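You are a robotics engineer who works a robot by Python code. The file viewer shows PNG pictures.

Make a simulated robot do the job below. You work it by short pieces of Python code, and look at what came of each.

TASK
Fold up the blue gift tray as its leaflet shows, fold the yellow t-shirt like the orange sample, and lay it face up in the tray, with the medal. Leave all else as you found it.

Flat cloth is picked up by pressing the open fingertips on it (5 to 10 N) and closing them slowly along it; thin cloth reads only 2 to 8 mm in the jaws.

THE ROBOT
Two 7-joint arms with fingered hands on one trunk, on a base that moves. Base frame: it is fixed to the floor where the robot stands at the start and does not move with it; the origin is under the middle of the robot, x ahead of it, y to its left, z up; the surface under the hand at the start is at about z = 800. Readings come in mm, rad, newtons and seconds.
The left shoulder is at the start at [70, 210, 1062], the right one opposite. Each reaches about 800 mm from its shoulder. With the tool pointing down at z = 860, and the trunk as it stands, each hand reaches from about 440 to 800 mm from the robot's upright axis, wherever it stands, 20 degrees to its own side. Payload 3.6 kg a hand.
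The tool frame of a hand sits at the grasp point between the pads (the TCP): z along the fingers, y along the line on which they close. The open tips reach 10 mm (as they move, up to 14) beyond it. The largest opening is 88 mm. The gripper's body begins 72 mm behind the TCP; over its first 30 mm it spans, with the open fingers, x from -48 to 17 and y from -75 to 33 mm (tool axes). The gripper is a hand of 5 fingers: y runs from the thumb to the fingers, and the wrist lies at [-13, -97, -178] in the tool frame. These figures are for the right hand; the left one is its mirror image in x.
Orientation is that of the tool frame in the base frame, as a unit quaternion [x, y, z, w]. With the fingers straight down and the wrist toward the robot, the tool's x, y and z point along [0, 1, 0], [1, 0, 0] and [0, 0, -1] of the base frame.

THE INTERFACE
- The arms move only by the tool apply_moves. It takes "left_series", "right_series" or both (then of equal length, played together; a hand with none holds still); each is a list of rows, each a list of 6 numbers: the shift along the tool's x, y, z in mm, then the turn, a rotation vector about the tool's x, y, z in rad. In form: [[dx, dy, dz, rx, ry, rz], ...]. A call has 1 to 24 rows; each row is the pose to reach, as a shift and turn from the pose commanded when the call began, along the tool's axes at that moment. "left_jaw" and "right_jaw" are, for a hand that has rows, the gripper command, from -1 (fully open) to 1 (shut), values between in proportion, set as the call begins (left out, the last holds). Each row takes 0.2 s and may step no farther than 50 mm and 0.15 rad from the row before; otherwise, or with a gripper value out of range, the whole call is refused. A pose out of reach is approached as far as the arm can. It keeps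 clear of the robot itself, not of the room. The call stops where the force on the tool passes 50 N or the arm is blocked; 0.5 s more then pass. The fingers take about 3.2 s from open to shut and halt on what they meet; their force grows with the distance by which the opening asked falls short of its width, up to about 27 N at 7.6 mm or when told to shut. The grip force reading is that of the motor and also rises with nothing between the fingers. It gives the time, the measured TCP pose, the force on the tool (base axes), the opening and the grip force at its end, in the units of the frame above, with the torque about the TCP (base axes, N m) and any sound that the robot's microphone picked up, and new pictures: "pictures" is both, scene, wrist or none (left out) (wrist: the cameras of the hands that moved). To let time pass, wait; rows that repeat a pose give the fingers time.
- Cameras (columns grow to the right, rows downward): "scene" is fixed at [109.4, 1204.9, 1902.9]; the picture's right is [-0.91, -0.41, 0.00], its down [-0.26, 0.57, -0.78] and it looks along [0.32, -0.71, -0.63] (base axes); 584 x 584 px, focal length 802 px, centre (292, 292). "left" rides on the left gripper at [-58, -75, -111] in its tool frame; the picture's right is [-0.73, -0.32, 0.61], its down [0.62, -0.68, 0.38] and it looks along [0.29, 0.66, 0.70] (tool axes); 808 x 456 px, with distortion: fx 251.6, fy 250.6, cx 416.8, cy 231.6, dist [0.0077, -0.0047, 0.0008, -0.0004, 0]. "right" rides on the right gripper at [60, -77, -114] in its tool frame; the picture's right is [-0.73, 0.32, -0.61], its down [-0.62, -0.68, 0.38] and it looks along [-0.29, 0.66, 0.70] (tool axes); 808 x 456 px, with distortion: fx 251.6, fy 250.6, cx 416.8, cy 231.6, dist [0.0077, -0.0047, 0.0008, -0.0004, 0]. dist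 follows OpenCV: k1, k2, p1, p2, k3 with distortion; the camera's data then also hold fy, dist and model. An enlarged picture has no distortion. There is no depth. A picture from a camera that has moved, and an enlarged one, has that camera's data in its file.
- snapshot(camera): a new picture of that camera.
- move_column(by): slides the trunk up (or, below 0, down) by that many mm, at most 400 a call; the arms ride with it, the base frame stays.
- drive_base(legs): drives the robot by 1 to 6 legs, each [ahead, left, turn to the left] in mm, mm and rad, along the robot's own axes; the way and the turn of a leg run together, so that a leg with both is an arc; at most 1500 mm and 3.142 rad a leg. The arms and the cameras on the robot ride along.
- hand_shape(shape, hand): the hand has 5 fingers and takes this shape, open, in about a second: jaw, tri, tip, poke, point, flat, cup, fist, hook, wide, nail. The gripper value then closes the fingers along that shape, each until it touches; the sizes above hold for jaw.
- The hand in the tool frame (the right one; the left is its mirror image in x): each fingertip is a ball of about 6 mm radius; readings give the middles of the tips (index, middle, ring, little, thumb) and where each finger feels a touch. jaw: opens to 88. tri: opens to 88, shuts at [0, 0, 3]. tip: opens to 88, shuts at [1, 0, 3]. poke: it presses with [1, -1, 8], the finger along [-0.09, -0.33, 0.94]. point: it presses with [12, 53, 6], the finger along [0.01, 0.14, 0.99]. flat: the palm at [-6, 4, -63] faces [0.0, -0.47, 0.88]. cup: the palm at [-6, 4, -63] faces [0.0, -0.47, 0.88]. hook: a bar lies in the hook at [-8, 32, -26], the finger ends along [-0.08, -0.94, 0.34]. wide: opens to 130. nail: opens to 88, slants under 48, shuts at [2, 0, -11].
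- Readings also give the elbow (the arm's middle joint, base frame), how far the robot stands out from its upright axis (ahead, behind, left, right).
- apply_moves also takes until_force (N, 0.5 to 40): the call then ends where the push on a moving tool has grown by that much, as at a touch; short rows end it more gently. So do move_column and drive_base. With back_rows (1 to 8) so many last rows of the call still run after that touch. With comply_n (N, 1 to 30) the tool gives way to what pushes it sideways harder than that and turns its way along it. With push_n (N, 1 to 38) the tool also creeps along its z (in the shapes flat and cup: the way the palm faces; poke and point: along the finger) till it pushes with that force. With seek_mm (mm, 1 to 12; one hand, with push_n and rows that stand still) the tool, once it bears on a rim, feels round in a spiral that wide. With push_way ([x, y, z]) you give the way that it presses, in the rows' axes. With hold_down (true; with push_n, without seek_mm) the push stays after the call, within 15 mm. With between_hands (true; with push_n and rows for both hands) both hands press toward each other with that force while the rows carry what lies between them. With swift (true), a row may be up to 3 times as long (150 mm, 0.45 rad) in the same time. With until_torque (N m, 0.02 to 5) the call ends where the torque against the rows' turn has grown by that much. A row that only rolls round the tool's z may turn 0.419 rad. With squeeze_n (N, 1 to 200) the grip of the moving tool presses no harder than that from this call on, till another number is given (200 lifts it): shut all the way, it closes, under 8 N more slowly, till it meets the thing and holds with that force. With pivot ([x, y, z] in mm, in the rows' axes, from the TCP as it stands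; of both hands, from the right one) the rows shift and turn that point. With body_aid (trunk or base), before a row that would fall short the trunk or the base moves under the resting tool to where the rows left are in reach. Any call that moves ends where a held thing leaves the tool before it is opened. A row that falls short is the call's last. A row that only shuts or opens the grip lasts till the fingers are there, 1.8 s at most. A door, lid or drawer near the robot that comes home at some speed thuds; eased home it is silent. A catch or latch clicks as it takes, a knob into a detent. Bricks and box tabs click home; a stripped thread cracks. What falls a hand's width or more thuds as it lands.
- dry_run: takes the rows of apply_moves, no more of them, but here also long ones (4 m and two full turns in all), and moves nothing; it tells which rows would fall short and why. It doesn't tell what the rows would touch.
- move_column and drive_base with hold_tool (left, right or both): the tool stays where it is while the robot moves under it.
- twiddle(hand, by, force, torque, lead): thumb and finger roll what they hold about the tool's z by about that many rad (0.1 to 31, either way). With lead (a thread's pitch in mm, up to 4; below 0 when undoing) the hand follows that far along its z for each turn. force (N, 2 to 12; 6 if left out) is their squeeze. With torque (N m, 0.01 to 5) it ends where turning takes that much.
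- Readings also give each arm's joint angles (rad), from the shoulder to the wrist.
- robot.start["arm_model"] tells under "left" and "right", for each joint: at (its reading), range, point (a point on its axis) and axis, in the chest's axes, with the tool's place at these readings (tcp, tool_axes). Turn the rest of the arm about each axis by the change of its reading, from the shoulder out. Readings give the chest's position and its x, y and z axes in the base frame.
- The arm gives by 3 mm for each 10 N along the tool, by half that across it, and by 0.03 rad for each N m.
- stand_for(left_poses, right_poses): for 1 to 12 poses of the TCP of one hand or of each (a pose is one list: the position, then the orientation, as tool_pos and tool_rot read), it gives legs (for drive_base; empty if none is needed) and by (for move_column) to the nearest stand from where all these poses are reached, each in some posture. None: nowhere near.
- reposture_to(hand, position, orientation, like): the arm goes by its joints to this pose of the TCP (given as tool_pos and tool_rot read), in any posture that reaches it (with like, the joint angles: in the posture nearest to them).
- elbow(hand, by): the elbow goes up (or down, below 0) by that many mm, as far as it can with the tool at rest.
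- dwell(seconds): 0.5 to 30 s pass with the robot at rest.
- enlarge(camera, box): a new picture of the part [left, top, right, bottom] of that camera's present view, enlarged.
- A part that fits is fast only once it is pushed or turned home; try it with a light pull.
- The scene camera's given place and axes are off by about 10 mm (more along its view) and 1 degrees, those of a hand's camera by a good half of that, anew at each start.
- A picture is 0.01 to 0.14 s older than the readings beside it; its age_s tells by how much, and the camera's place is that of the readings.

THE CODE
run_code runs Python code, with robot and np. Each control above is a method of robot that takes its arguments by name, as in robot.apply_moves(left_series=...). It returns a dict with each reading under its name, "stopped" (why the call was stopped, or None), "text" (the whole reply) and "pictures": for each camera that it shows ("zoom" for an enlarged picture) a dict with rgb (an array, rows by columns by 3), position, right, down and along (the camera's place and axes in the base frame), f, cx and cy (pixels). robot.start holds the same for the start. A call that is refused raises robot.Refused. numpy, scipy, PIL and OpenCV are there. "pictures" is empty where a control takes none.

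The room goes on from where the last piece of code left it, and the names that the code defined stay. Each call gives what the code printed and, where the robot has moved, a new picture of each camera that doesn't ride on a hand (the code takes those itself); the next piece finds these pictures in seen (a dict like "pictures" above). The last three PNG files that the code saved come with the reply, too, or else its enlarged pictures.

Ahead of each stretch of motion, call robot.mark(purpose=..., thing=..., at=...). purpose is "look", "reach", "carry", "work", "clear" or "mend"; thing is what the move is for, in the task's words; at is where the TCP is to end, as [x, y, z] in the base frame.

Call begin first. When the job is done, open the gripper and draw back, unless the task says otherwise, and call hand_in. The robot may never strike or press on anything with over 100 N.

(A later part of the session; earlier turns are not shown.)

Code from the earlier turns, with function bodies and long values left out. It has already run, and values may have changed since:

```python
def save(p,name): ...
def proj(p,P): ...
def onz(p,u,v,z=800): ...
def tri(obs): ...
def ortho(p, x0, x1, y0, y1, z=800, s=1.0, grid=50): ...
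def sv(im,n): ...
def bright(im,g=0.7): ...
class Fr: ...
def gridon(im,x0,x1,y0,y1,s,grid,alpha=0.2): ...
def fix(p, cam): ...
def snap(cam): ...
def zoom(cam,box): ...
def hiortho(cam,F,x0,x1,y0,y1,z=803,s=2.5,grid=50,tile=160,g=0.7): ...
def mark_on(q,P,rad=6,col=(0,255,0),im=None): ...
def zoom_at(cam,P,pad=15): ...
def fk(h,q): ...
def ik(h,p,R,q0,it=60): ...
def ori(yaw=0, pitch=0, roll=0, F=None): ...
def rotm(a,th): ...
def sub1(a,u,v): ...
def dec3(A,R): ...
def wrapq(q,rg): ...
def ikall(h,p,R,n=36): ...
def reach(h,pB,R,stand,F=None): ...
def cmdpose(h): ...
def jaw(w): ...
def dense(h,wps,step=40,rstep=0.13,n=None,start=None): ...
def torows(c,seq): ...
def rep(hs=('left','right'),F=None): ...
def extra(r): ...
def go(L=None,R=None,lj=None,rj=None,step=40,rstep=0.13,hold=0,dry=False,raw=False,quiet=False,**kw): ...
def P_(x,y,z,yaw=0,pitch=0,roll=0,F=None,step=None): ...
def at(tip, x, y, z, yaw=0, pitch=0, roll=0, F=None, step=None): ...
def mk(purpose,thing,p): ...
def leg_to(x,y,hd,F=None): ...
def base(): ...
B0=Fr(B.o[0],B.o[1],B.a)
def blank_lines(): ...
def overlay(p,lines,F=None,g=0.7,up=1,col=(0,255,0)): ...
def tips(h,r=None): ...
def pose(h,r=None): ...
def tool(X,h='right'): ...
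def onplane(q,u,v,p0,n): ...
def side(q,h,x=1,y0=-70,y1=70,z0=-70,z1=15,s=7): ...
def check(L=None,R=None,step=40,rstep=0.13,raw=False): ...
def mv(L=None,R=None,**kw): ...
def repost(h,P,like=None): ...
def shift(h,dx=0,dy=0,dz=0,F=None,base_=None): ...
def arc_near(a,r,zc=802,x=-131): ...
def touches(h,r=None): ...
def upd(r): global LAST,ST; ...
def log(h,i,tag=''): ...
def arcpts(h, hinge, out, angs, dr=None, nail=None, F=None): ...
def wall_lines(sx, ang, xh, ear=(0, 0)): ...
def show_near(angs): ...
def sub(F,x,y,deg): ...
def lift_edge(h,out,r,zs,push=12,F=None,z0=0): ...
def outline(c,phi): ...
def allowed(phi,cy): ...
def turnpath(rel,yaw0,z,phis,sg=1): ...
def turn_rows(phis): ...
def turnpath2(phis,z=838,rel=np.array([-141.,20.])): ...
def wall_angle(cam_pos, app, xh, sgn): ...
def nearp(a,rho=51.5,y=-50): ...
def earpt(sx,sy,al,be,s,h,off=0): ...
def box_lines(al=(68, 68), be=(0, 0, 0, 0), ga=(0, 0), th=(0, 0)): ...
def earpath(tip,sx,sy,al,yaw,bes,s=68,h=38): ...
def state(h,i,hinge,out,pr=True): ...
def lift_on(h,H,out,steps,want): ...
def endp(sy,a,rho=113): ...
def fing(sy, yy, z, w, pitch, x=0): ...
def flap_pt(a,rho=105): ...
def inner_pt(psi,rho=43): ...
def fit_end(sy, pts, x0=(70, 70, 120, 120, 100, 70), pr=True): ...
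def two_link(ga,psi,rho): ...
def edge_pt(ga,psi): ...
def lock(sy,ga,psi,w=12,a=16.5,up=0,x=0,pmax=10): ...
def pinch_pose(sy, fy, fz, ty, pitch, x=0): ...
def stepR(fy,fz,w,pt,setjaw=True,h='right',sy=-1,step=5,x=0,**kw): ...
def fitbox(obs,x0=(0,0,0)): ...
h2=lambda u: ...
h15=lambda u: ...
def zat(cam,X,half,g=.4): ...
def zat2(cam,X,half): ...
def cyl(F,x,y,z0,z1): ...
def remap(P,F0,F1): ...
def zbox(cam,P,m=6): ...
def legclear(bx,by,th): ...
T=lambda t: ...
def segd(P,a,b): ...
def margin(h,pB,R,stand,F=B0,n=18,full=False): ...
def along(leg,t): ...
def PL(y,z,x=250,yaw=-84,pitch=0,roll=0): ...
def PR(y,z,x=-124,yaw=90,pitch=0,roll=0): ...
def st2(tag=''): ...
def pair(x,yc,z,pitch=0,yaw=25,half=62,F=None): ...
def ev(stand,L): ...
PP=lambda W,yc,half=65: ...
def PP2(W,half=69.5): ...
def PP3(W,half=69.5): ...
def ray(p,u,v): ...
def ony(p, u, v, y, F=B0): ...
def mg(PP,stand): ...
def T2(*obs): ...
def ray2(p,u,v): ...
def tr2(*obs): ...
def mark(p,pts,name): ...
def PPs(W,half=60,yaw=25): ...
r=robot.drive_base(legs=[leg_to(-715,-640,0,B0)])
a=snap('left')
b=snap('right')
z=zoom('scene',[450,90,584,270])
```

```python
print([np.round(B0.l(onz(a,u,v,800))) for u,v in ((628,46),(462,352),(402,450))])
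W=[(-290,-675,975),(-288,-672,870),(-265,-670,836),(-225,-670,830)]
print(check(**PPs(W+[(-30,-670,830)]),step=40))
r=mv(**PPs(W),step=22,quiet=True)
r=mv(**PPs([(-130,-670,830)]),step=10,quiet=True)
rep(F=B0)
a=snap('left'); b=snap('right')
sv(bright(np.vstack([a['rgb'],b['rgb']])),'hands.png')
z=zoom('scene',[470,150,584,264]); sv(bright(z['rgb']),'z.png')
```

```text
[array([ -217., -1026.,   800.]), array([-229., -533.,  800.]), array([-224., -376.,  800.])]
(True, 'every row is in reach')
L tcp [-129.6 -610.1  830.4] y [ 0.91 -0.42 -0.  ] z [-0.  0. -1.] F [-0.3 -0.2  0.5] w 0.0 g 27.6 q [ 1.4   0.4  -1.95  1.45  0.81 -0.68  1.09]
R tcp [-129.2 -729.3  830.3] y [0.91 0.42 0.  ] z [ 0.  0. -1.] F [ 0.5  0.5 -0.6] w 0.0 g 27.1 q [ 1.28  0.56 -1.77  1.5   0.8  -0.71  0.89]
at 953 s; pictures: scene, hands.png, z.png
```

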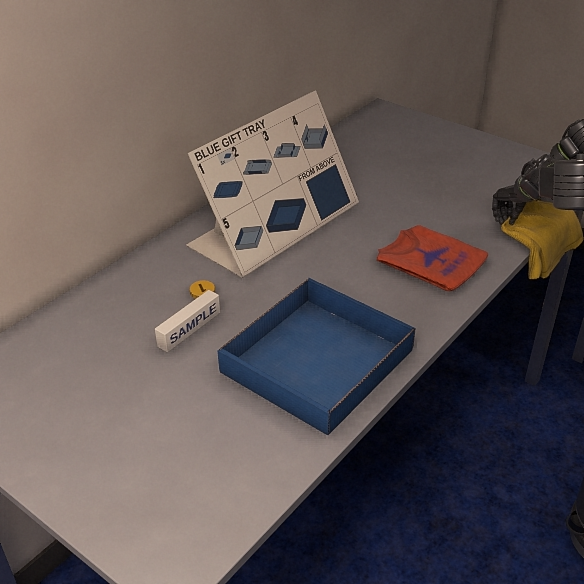

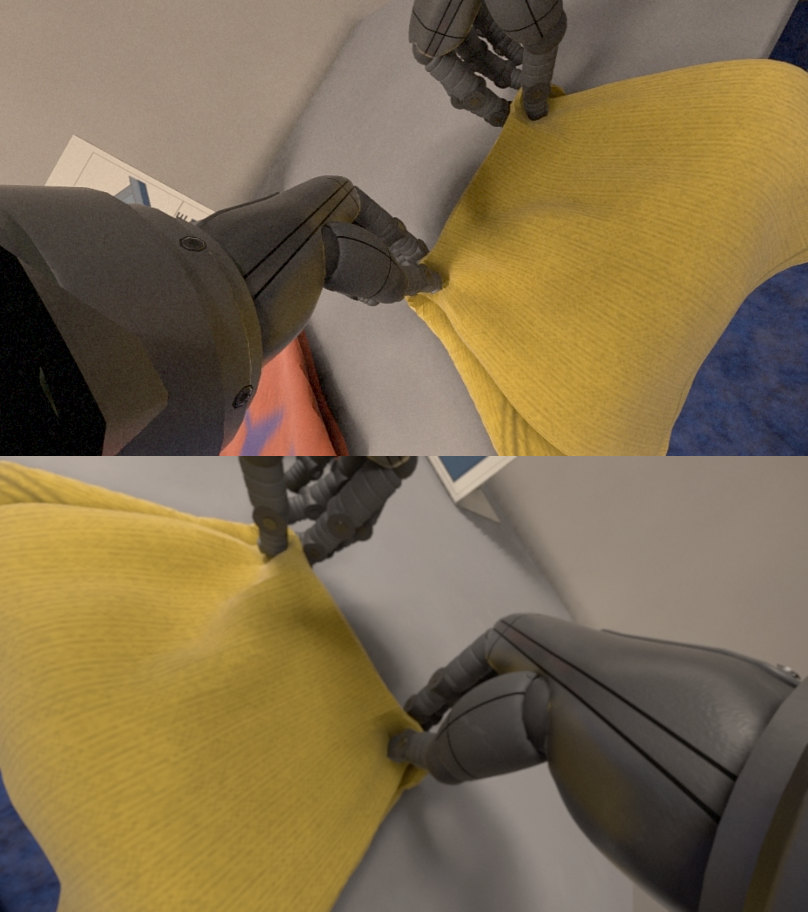

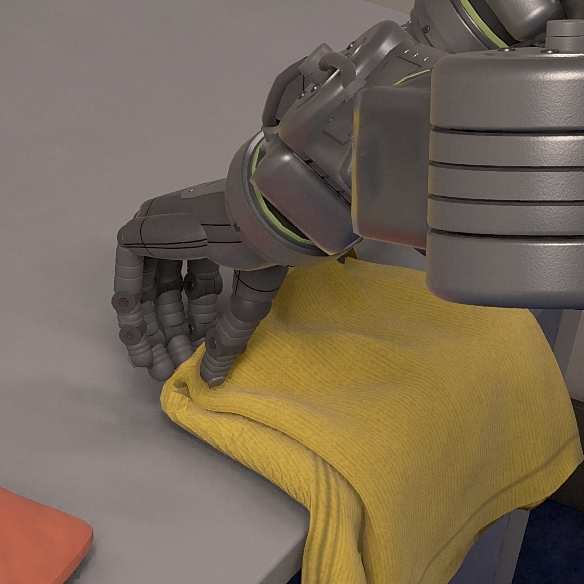

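```python
r=mv(**PPs([(-25,-670,830)]),step=10,quiet=True)
r=robot.drive_base(legs=[leg_to(-640,-641,0,B0)]); upd(r)
print(r['stopped'],B0.l(np.array(r['robot x, y, heading'][:2]+[0])),np.degrees(r['robot x, y, heading'][2]-B0.a),r['chest position'])
rep(F=B0)
a=snap('left'); b=snap('right')
sv(bright(np.vstack([a['rgb'],b['rgb']])),'hands.png')
z=zoom('scene',[420,140,560,260]); sv(bright(z['rgb']),'z.png')
o1=hiortho('right',B0,-220,110,-820,-520,z=815,s=1.6); o2=hiortho('left',B0,-220,110,-820,-520,z=815,s=1.6); o3=hiortho('scene',B0,-220,110,-820,-520,z=812,s=1.6)
sv(np.hstack([np.array(o1),np.array(o2),np.array(o3)]),'o.png')
```

```text
None [-637.21920485 -639.74869249    0.        ] 0.36415030189068115 [-211.1, -384.8, 1202.9]
L tcp [  52.3 -602.7  828.2] y [ 0.91 -0.41  0.  ] z [ 0. -0. -1.] F [ 0.2 -0.6 -0.2] w 0.0 g 27.3 q [ 1.32  0.13 -1.86  0.73  1.41 -0.55  0.36]
R tcp [  52.4 -722.9  828.3] y [ 0.9   0.44 -0.01] z [-0.01 -0.   -1.  ] F [ 0.5  1.  -0.5] w 0.0 g 26.9 q [ 1.27  0.26 -1.7   0.81  1.36 -0.59  0.22]
at 958 s; pictures: scene, hands.png, z.png, o.png
```

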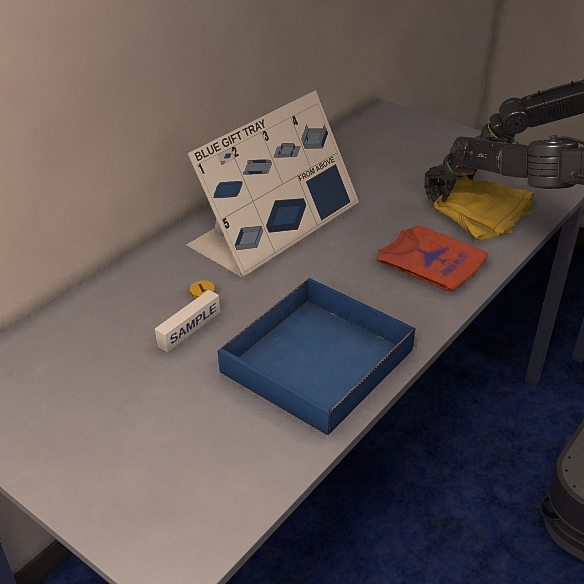

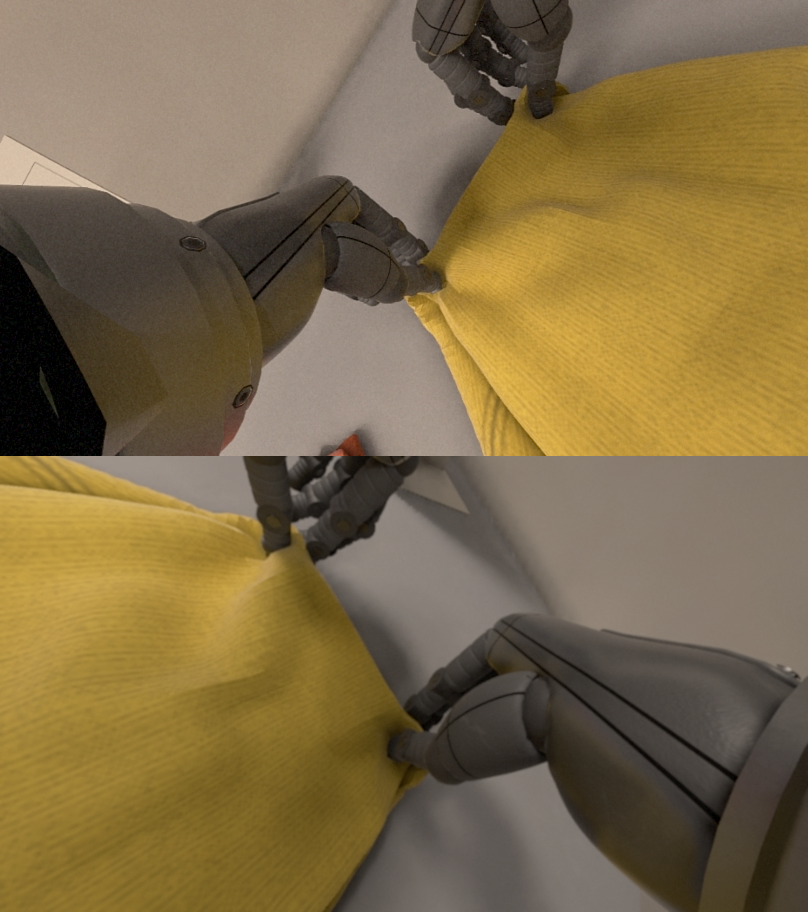

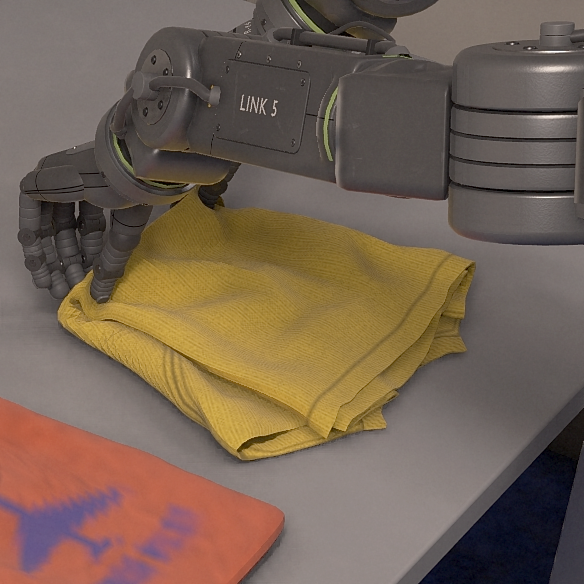

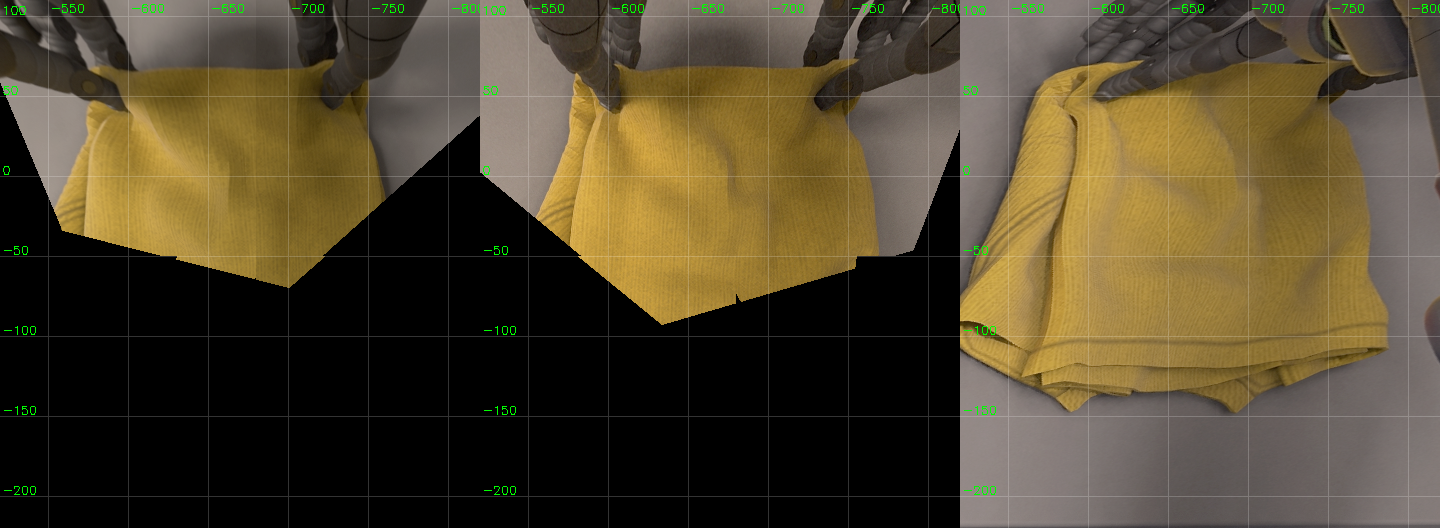

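```python
mk('clear','yellow t-shirt',pair(60,-663,880,0,25,60)[1])
pl=np.array(B0.l(pose('left')[0])); pr=np.array(B0.l(pose('right')[0]))
W=[(52+1.2*i,-663,828+[0,0,0,1,2,4,8][i]) for i in range(7)]+[(60,-663,860)]
go(**PPs(W),raw=True,lj=jaw(44),rj=jaw(44),quiet=True)
mk('mend','yellow t-shirt',P_(-105,-757,812,0,F=B0))
r=mv(L=[P_(55,-590,900,-25,F=B0),P_(20,-560,960,-35,F=B0)],R=[P_(40,-730,895,22,F=B0),P_(-95,-760,895,5,F=B0)],step=30,quiet=True)
rep(F=B0)
a=snap('left'); b=snap('right')
sv(bright(np.vstack([a['rgb'],b['rgb']])),'hands.png')
z=zoom('scene',[420,140,560,260]); sv(bright(z['rgb']),'z.png')
o1=hiortho('right',B0,-220,110,-820,-490,z=815,s=1.6); o2=hiortho('left',B0,-220,110,-820,-490,z=815,s=1.6)
sv(np.hstack([np.array(o1),np.array(o2)]),'o.png')
```

```text
L tcp [  19.9 -559.6  960.1] y [ 0.82 -0.58  0.  ] z [ 0. -0. -1.] F [ 0.6  0.6 -0.1] w 44.5 g 0.0 q [ 1.57  0.47 -1.79  1.25  1.5  -0.72  0.22]
R tcp [ -94.9 -759.6  895.4] y [1.   0.08 0.  ] z [ 0. -0. -1.] F [ 1.3 -0.2 -0.6] w 43.9 g 0.0 q [ 1.41  0.72 -1.79  1.88  0.69 -1.1   1.37]
at 963 s; pictures: scene, hands.png, z.png, o.png
```

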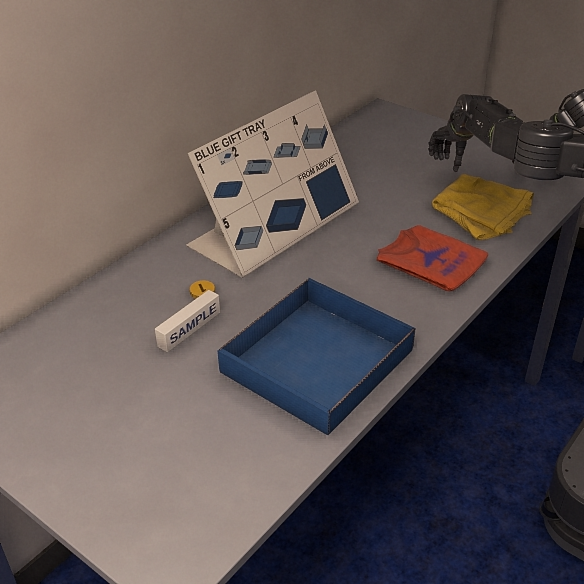

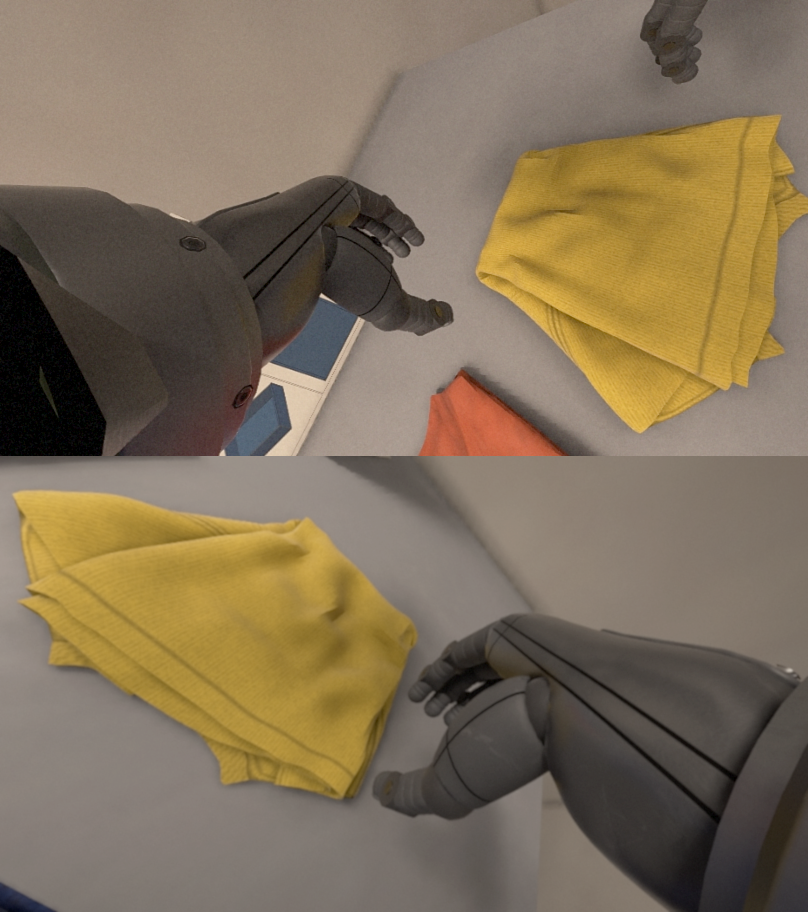

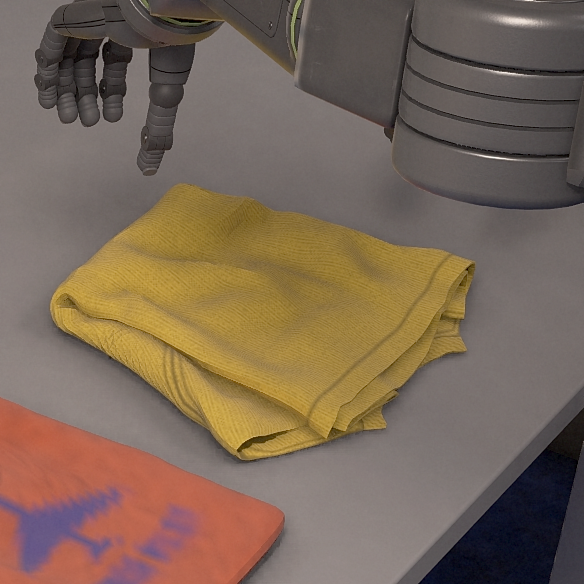

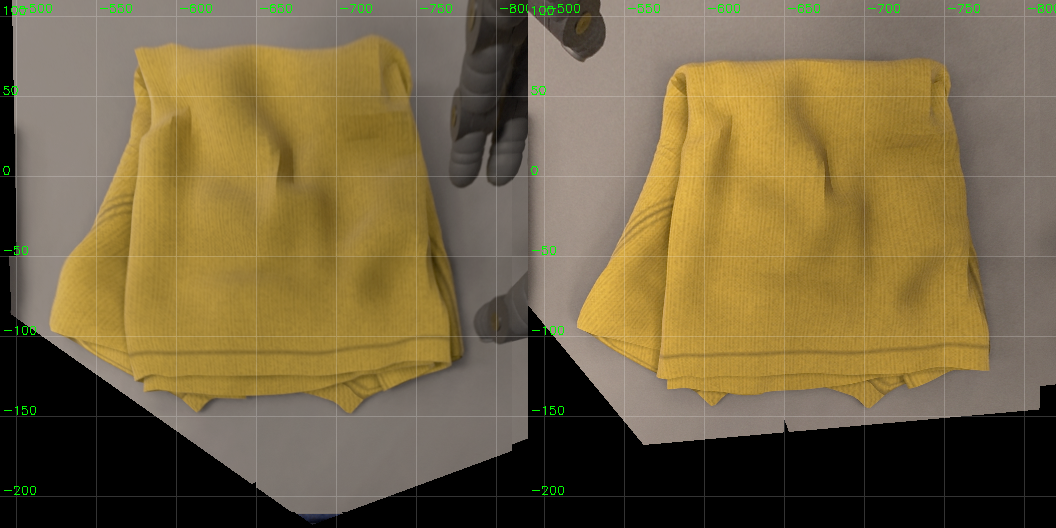

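```python
box=[B0.w([x,y,z_]) for x in (-160,-80) for y in (-560,-790) for z_ in (800,840)]
zr=zbox('right',box); zl=zbox('left',box); zs=zbox('scene',box)
sv(bright(zr['rgb']),'zr.png'); sv(bright(zl['rgb']),'zl.png'); sv(bright(zs['rgb']),'zs.png')
```

```text
at 963 s; pictures: zr.png, zl.png, zs.png
```

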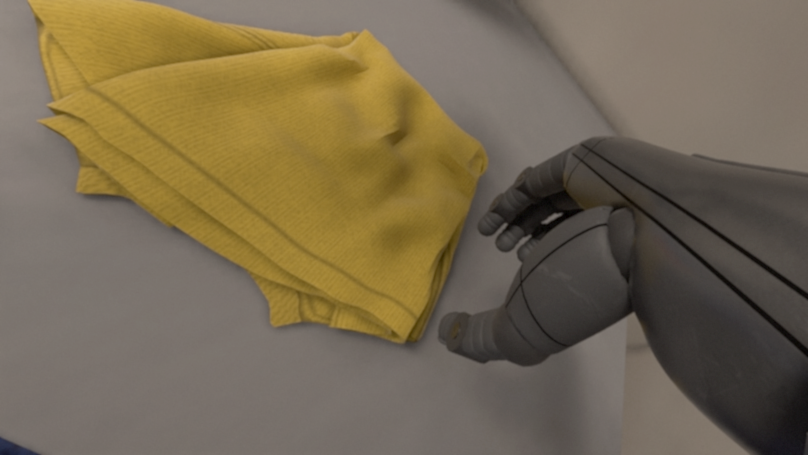

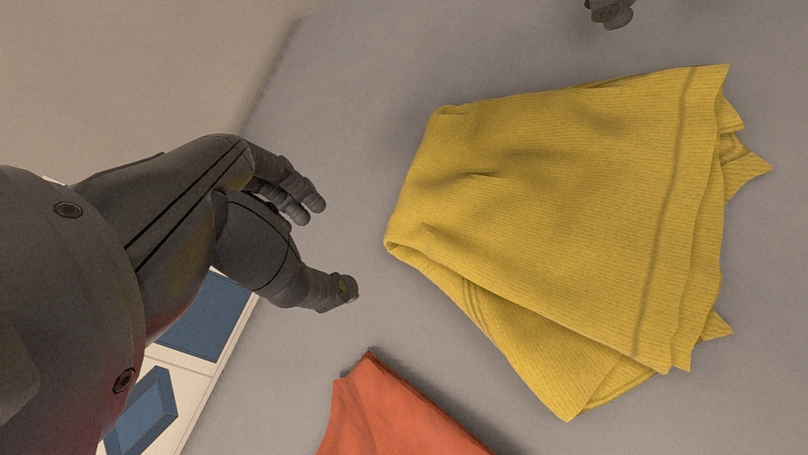

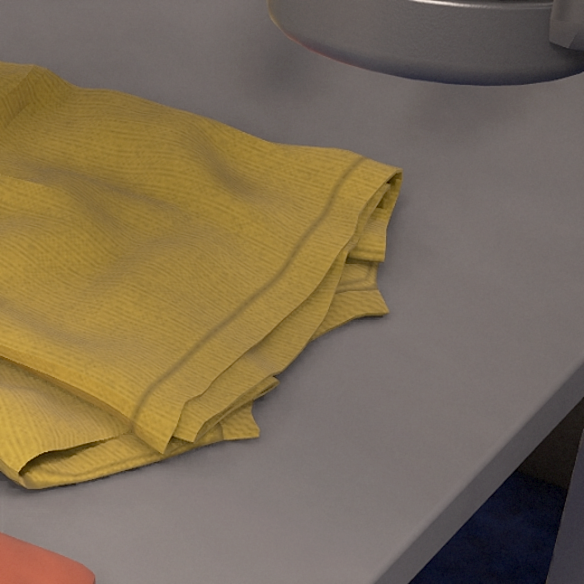

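```python
P={'hemL top':[(zr,48,106),(zl,665,374),(zs,163,454)],
   'hemL 2':[(zr,38,121),(zl,690,372),(zs,193,442)],
   'hemR top':[(zr,404,343),(zl,729,64),(zs,402,170)],
   'collarL':[(zr,77,192),(zl,734,333),(zs,259,437)],
   'collarR':[(zr,273,326),(zl,773,168),(zs,389,313)],
   'flapR corner':[(zr,329,326),(zl,744,128),(zs,384,261)],
   'noseL':[(zl,568,422),(zs,20,472)],
   }
for k,o in P.items(): print(k,tr2(*o))
# height along the stitch line: intersect left-camera rays with the scene-camera curve
sc=np.array([(134,420),(160,380),(200,343),(250,300),(290,262),(320,222),(345,175),(362,160)],float)
lc=[(636,352),(642,310),(654,260),(664,200),(676,150),(686,100),(696,70)]
from scipy.interpolate import interp1d
t=np.linspace(0,1,len(sc)); fs=interp1d(t,sc,axis=0); dn=fs(np.linspace(0,1,120))
for u,v in lc:
    best=min((tr2((zl,u,v),(zs,*q)) for q in dn),key=lambda r:r[1][0]); print(best)
```

```text
hemL top (array([-125., -569.,  806.]), [1.2, 2.9, 3.2])
hemL 2 (array([-132., -576.,  810.]), [1.2, 2.2, 3.2])
hemR top (array([-119., -768.,  824.]), [2.0, 1.6, 3.4])
collarL (array([-145., -605.,  802.]), [1.1, 2.2, 3.1])
collarR (array([-146., -708.,  803.]), [0.9, 2.0, 2.8])
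flapR corner (array([-132., -730.,  809.]), [1.0, 2.2, 2.9])
noseL (array([ -93., -520.,  810.]), [2.3, 2.3])
(array([-112., -575.,  828.]), [0.0, 0.0])
(array([-111., -600.,  826.]), [0.1, 0.1])
(array([-111., -631.,  823.]), [0.1, 0.1])
(array([-109., -673.,  819.]), [0.1, 0.1])
(array([-108., -707.,  823.]), [0.0, 0.0])
(array([-106., -737.,  834.]), [0.0, 0.0])
(array([-105., -760.,  829.]), [3.1, 3.1])
at 963 s; pictures: none, as the robot has not moved
```

```python
mk('mend','yellow t-shirt',P_(-113,-745,823,17,F=B0))
Lg=P_(-114,-595,820,-17,F=B0); Rg=P_(-111,-743,823,17,F=B0)
r=mv(L=[P_(-105,-590,870,-19,F=B0),Lg],R=[P_(-108,-745,860,15,F=B0),Rg],step=25,quiet=True)
rep(F=B0)
a=snap('left'); b=snap('right'); im0=np.vstack([a['rgb'],b['rgb']]); sv(bright(im0),'h0.png')
go(L=[Lg]*9,R=[Rg]*9,raw=True,lj=1,rj=1,quiet=True)
rep(F=B0)
r=mv(L=[P_(-100,-595,865,-17,F=B0)],R=[P_(-97,-743,868,17,F=B0)],step=14,quiet=True)
rep(F=B0)
a=snap('left'); b=snap('right')
sv(bright(np.vstack([a['rgb'],b['rgb']])),'hands.png')
z=zoom('scene',[420,140,560,260]); sv(bright(z['rgb']),'z.png')
```

```text
L tcp [-114.1 -595.3  820.2] y [ 0.96 -0.29 -0.  ] z [-0. -0. -1.] F [-0.1  1.4  0.7] w 44.5 g 0.0 q [ 1.32  0.5  -1.91  1.72  0.56 -0.92  1.39]
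R tcp [-110.5 -742.4  822.4] y [ 0.96  0.3  -0.  ] z [ 0. -0. -1.] F [ 0.5 -0.5  0.1] w 43.9 g 0.0 q [ 1.27  0.68 -1.84  1.78  0.56 -0.87  1.26]
L tcp [-114.  -595.3  820.4] y [ 0.96 -0.29 -0.  ] z [-0. -0. -1.] F [0.3 0.9 0.7] w 0.0 g 26.6 q [ 1.32  0.5  -1.91  1.72  0.56 -0.92  1.39]
R tcp [-111.  -743.1  823.2] y [ 0.96  0.3  -0.  ] z [ 0. -0. -1.] F [ 0.8  0.  -0.1] w 0.0 g 26.8 q [ 1.27  0.68 -1.84  1.78  0.56 -0.87  1.26]
L tcp [ -99.9 -594.9  864.5] y [ 0.96 -0.29 -0.  ] z [-0.  0. -1.] F [ 0.7  0.9 -0.5] w 0.0 g 27.1 q [ 1.43  0.52 -1.9   1.75  0.69 -0.94  1.34]
R tcp [ -96.8 -743.4  868. ] y [ 0.96  0.29 -0.  ] z [-0.01  0.01 -1.  ] F [ 0.7  0.1 -0.6] w 0.0 g 26.9 q [ 1.39  0.7  -1.83  1.81  0.7  -0.9   1.2 ]
at 972 s; pictures: scene, h0.png, hands.png, z.png
```

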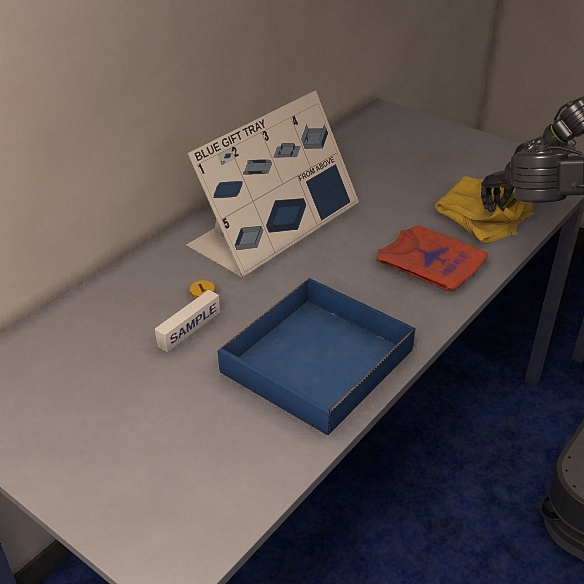

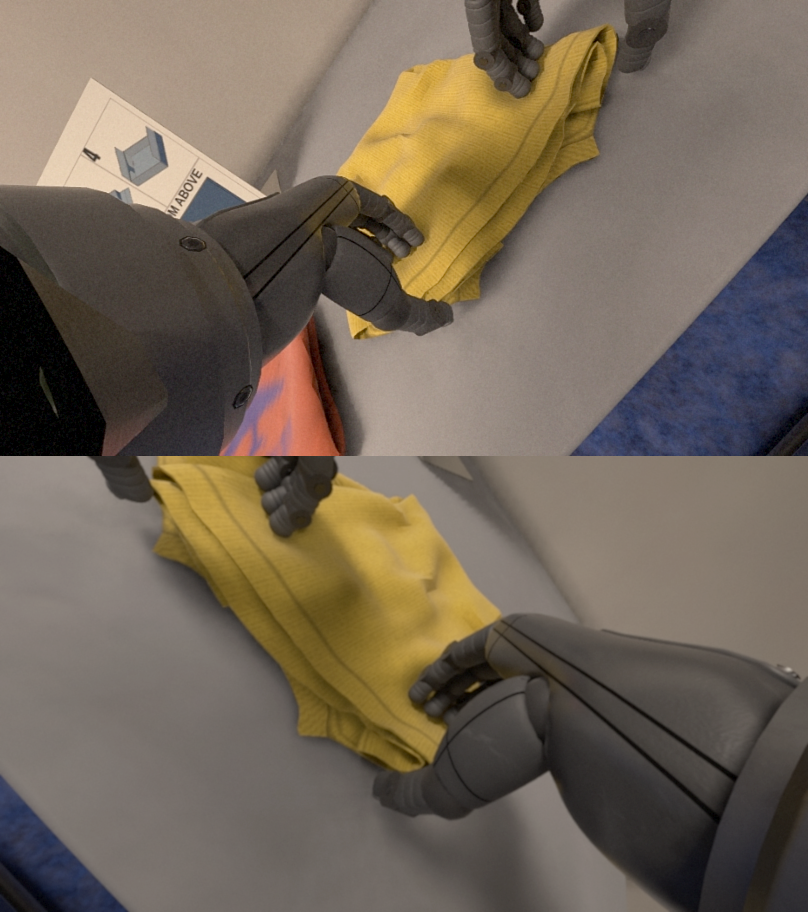

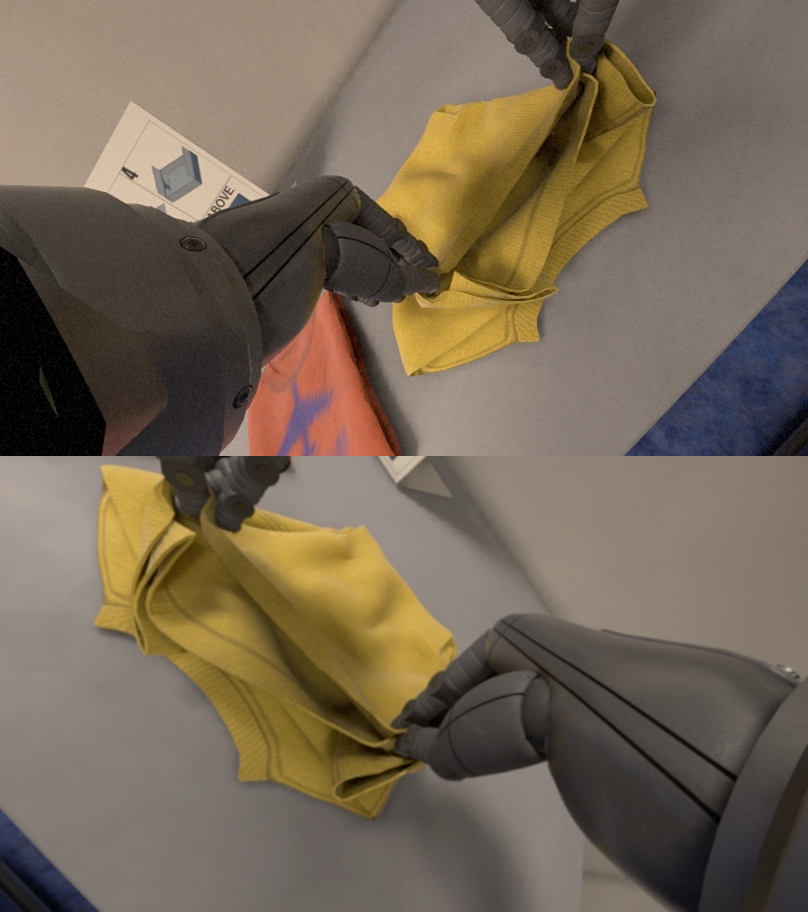

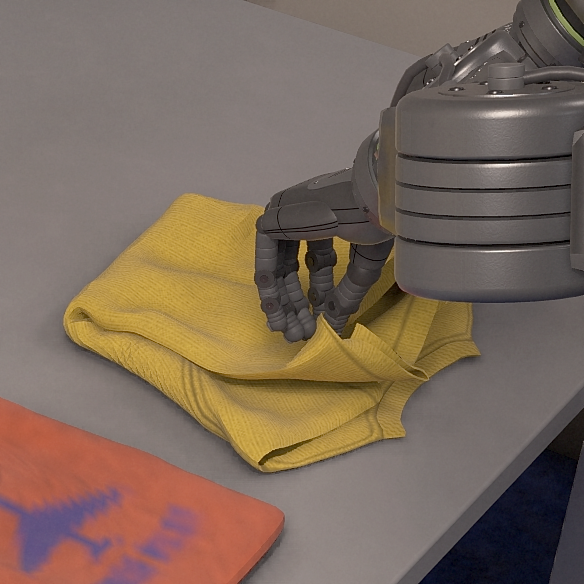

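```python
def HH(W,yl=-590,yr=-738,yaw=17):
    return dict(L=[P_(x-1,yl,z_,-yaw,F=B0) for x,z_ in W],R=[P_(x+1,yr,z_,yaw,F=B0) for x,z_ in W])
mk('mend','yellow t-shirt',P_(250,-738,822,17,F=B0))
r=mv(**HH([(-60,915),(-15,945)]),step=20,quiet=True)
r=robot.drive_base(legs=[leg_to(-455,-640,0,B0)]); upd(r)
print(r['stopped'],B0.l(np.array(r['robot x, y, heading'][:2]+[0])),np.degrees(r['robot x, y, heading'][2]-B0.a),r['chest position'])
rep(F=B0)
r=mv(**HH([(215,890),(250,826)]),step=18,quiet=True)
rep(F=B0)
a=snap('left'); b=snap('right')
sv(bright(np.vstack([a['rgb'],b['rgb']])),'hands.png')
z=zoom('scene',[350,100,570,260]); sv(bright(z['rgb']),'z.png')
o3=hiortho('scene',B0,-200,320,-850,-480,z=808,s=1.6); sv(o3,'o.png')
```

```text
None [-454.83340403 -640.26797903    0.        ] -0.38069483177938973 [-36.6, -431.7, 1201.4]
L tcp [ 167.  -595.8  944.2] y [ 0.95 -0.31  0.  ] z [ 0.  0. -1.] F [-0.5  1.1  0.1] w 0.0 g 26.9 q [ 1.59  0.44 -1.85  1.48  1.06 -0.87  0.99]
R tcp [ 167.6 -742.1  944.1] y [ 0.96  0.29 -0.  ] z [ 0. -0. -1.] F [ 0.8  0.  -0.2] w 0.0 g 26.7 q [ 1.55  0.57 -1.78  1.53  1.06 -0.87  0.89]
L tcp [ 247.9 -589.5  827.3] y [ 0.96 -0.29  0.  ] z [ 0. -0. -1.] F [ 1.1  1.1 -0.1] w 0.0 g 27.3 q [ 1.28  0.1  -1.76  0.64  1.29 -0.6   0.45]
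R tcp [ 250.1 -737.8  826.6] y [0.96 0.29 0.  ] z [ 0. -0. -1.] F [0.5 0.2 0.1] w 0.0 g 26.8 q [ 1.27  0.2  -1.71  0.69  1.29 -0.6   0.37]
at 981 s; pictures: scene, hands.png, z.png, o.png
```

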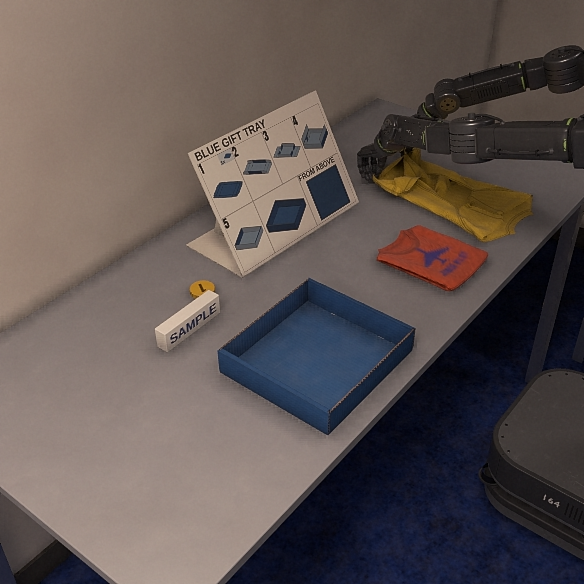

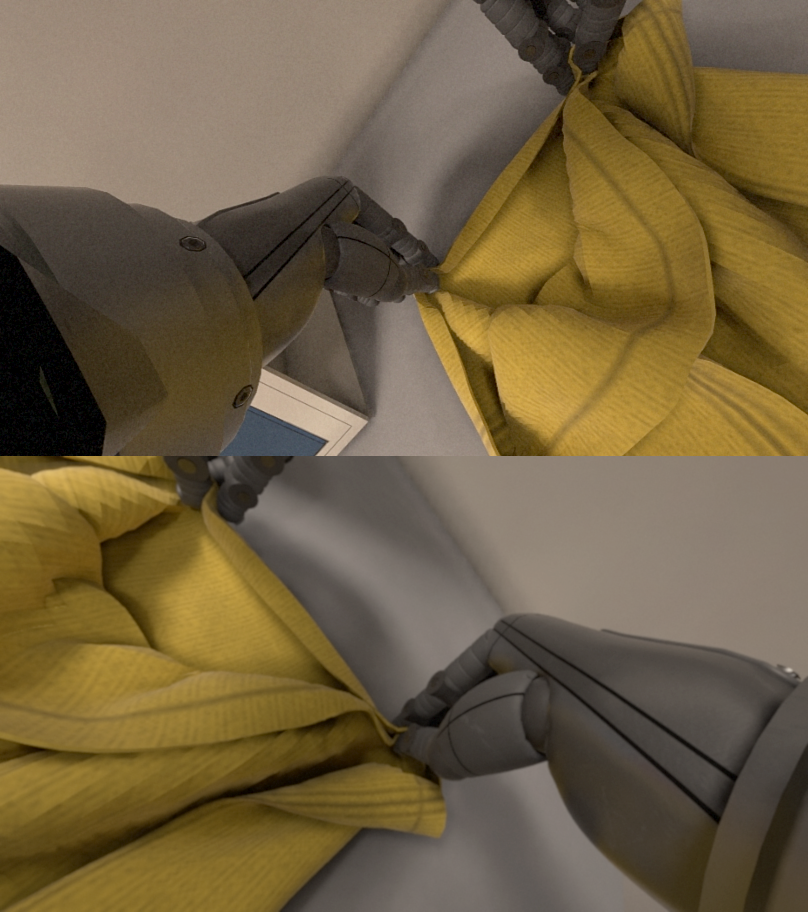

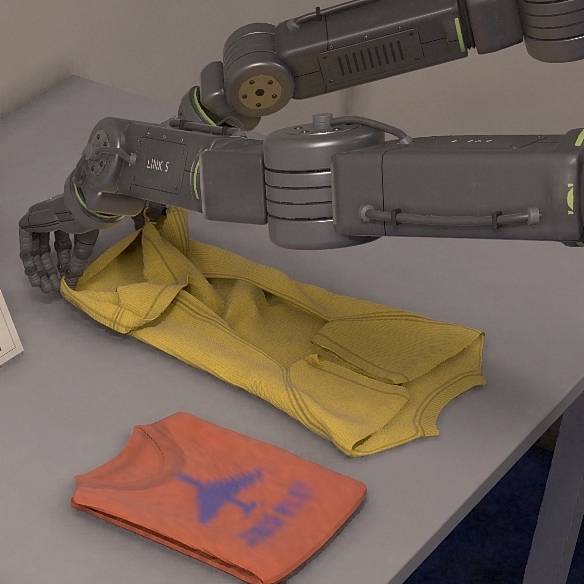

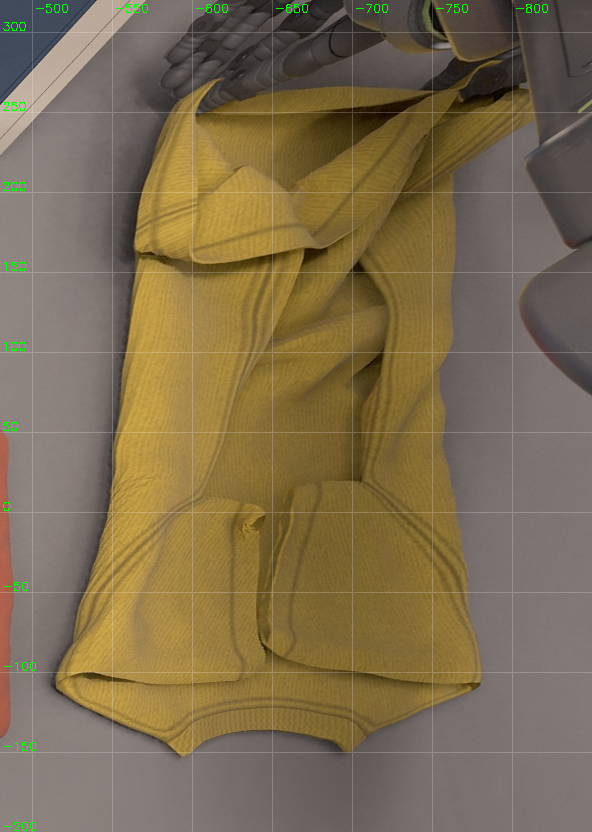

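```python
mk('clear','yellow t-shirt',P_(250,-738,880,17,F=B0))
W=[(251,823),(253,820),(255,818),(257,818),(259,819),(260,822),(260,830),(256,860)]
go(**HH(W),raw=True,lj=jaw(44),rj=jaw(44),quiet=True)
for st in ([-389,-650,-37,1205],[-389,-680,-37,1205],[-389,-680,-37,1270]):
    print(st,round(legclear(*st[:3])),[mg((PL(yl,zl_,x=xl),PR(yr,zr_,x=xr)),st) for (xl,yl,zl_,xr,yr,zr_) in ((255,-775,815,-95,-760,812),(270,-535,1195,-95,-535,1160),(270,-785,822,-95,-815,822),(270,-615,812,-50,-545,812),(270,-755,822,-50,-830,825))])
r=mv(L=[P_(225,-640,900,-40,F=B0)],R=[P_(150,-790,910,35,F=B0),P_(10,-780,910,55,F=B0)],step=35,quiet=True)
rep(F=B0)
a=snap('left'); b=snap('right')
sv(bright(np.vstack([a['rgb'],b['rgb']])),'hands.png')
z=zoom('scene',[350,100,570,260]); sv(bright(z['rgb']),'z.png')
```

```text
[-389, -650, -37, 1205] 71 [[np.float64(0.76), np.float64(0.59)], [np.float64(0.1), np.float64(0.07)], [np.float64(0.69), np.float64(0.61)], [np.float64(0.61), np.float64(0.04)], [np.float64(0.71), np.float64(0.57)]]
[-389, -680, -37, 1205] 53 [[np.float64(0.75), np.float64(0.53)], [np.float64(0.07), np.int64(-1)], [np.float64(0.71), np.float64(0.6)], [np.float64(0.57), np.int64(-1)], [np.float64(0.7), np.float64(0.6)]]
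[-389, -680, -37, 1270] 53 [[np.float64(0.64), np.float64(0.52)], [np.float64(0.19), np.int64(-1)], [np.float64(0.54), np.float64(0.59)], [np.float64(0.57), np.int64(-1)], [np.float64(0.6), np.float64(0.55)]]
L tcp [ 225.4 -639.9  900.2] y [ 0.77 -0.64  0.  ] z [-0. -0. -1.] F [0.7 0.6 0. ] w 44.5 g 0.0 q [ 1.37  0.16 -1.63  0.82  1.51 -0.72 -0.03]
R tcp [  10.6 -781.2  909.1] y [0.57 0.82 0.01] z [-0.    0.01 -1.  ] F [ 1.2 -0.2 -0.5] w 43.9 g 0.1 q [ 1.46  1.   -1.83  2.02  1.27 -0.64  0.15]
at 987 s; pictures: scene, hands.png, z.png
```

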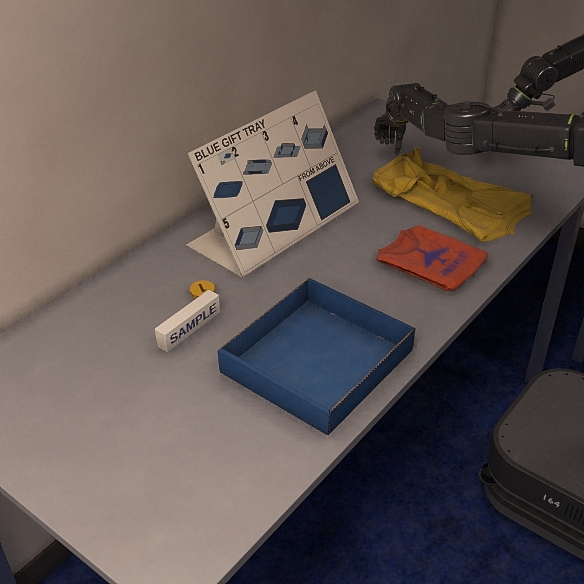

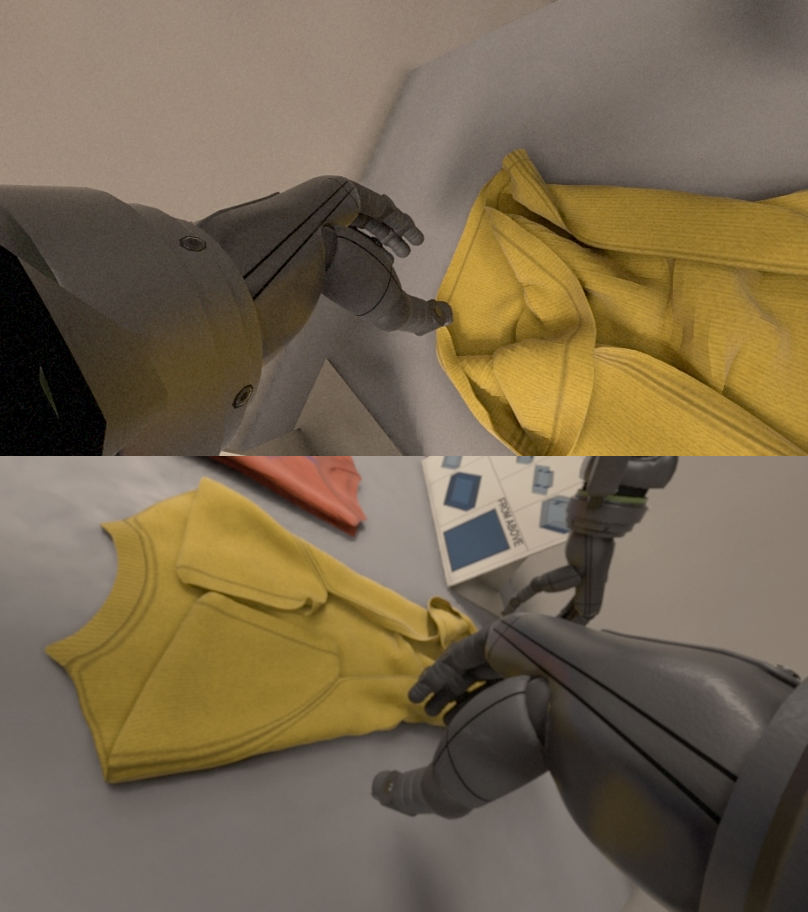

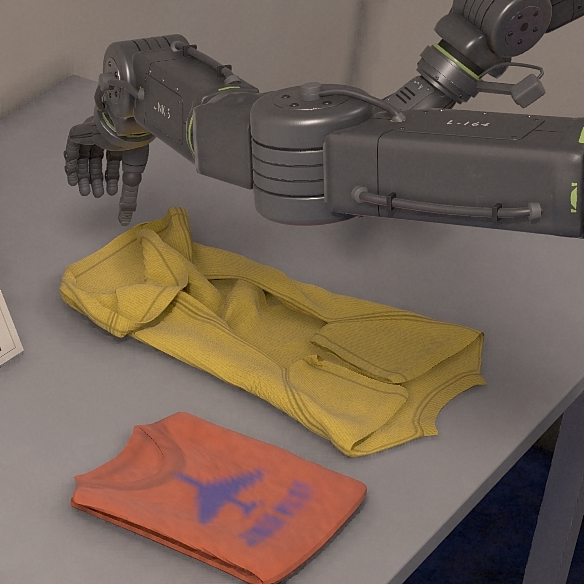

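```python
box=[B0.w([x,y,z_]) for x in (150,290) for y in (-570,-800) for z_ in (800,850)]
zl=zbox('left',box); zs=zbox('scene',box)
sv(bright(zl['rgb']),'zl.png'); sv(bright(zs['rgb']),'zs.png')
print('noseR',tr2((b,108,782-456),(z,484,333)), B0.l(onz(b,108,782-456,806)).round(), B0.l(onz(b,250,765-456,806)).round())
print('collar',B0.l(onz(b,44,651-456,804)).round(),B0.l(onz(b,102,526-456,804)).round(),'noseL',B0.l(onz(b,202,478-456,812)).round())
```

```text
noseR (array([-109., -780.,  807.]), [0.7, 0.7]) [-110. -780.  806.] [ -48. -776.  806.]
collar [-147. -709.  804.] [-148. -608.  804.] noseL [-107. -521.  812.]
at 987 s; pictures: zl.png, zs.png
```

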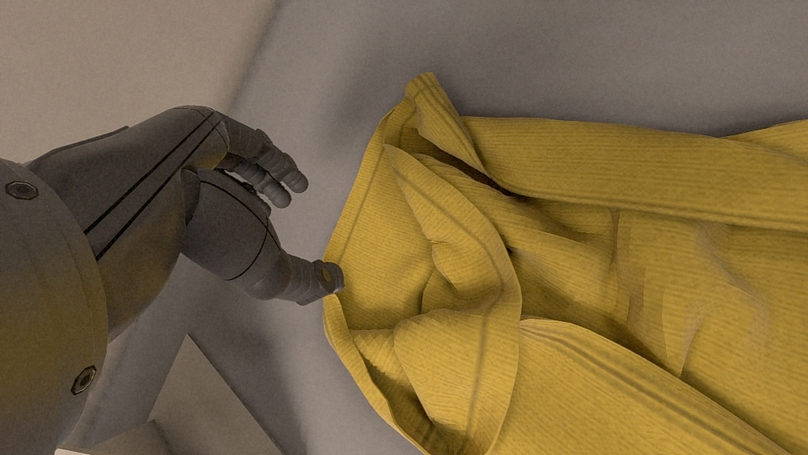

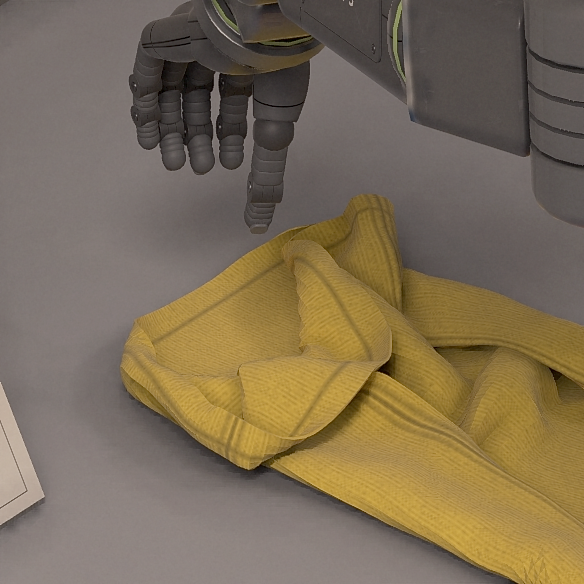

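```python
zl2=zoom('left',[430,280,630,456]); sv(bright(zl2['rgb']),'zl2.png')
sc=np.array([(392,345),(385,362),(360,392),(330,420),(300,443),(270,457),(250,470),(225,460),(190,437),(160,410)],float)
fs=interp1d(np.linspace(0,1,len(sc)),sc,axis=0); dn=fs(np.linspace(0,1,200))
for u,v in [(522,300),(519,340),(514,385),(503,425),(492,452)]:
    print(min((tr2((zl,u,v),(zs,*q)) for q in dn),key=lambda r:r[1][0]))
print('cornerR',tr2((zl,422,74),(zs,372,196)),tr2((zl,433,72),(zs,390,200)),tr2((zl,407,88),(zs,352,198)))
print('flap seam',tr2((zl,530,322),(zs,378,373)))
print('seam end',[B0.l(onz(zs,227,458,z_)).round() for z_ in (805,815,825)])
```

```text
(array([ 141., -642.,  841.]), [2.1, 2.1])
(array([ 137., -626.,  843.]), [0.0, 0.0])
(array([ 136., -608.,  838.]), [0.0, 0.0])
(array([ 138., -590.,  833.]), [0.0, 0.0])
(array([ 139., -577.,  830.]), [0.1, 0.1])
cornerR (array([ 236., -785.,  823.]), [4.5, 4.5]) (array([ 226., -784.,  826.]), [3.9, 3.9]) (array([ 241., -772.,  827.]), [2.8, 2.8])
flap seam (array([ 140., -633.,  830.]), [4.2, 4.2])
seam end [array([ 179., -562.,  805.]), array([ 171., -548.,  815.]), array([ 162., -534.,  825.])]
at 987 s; pictures: zl2.png
```

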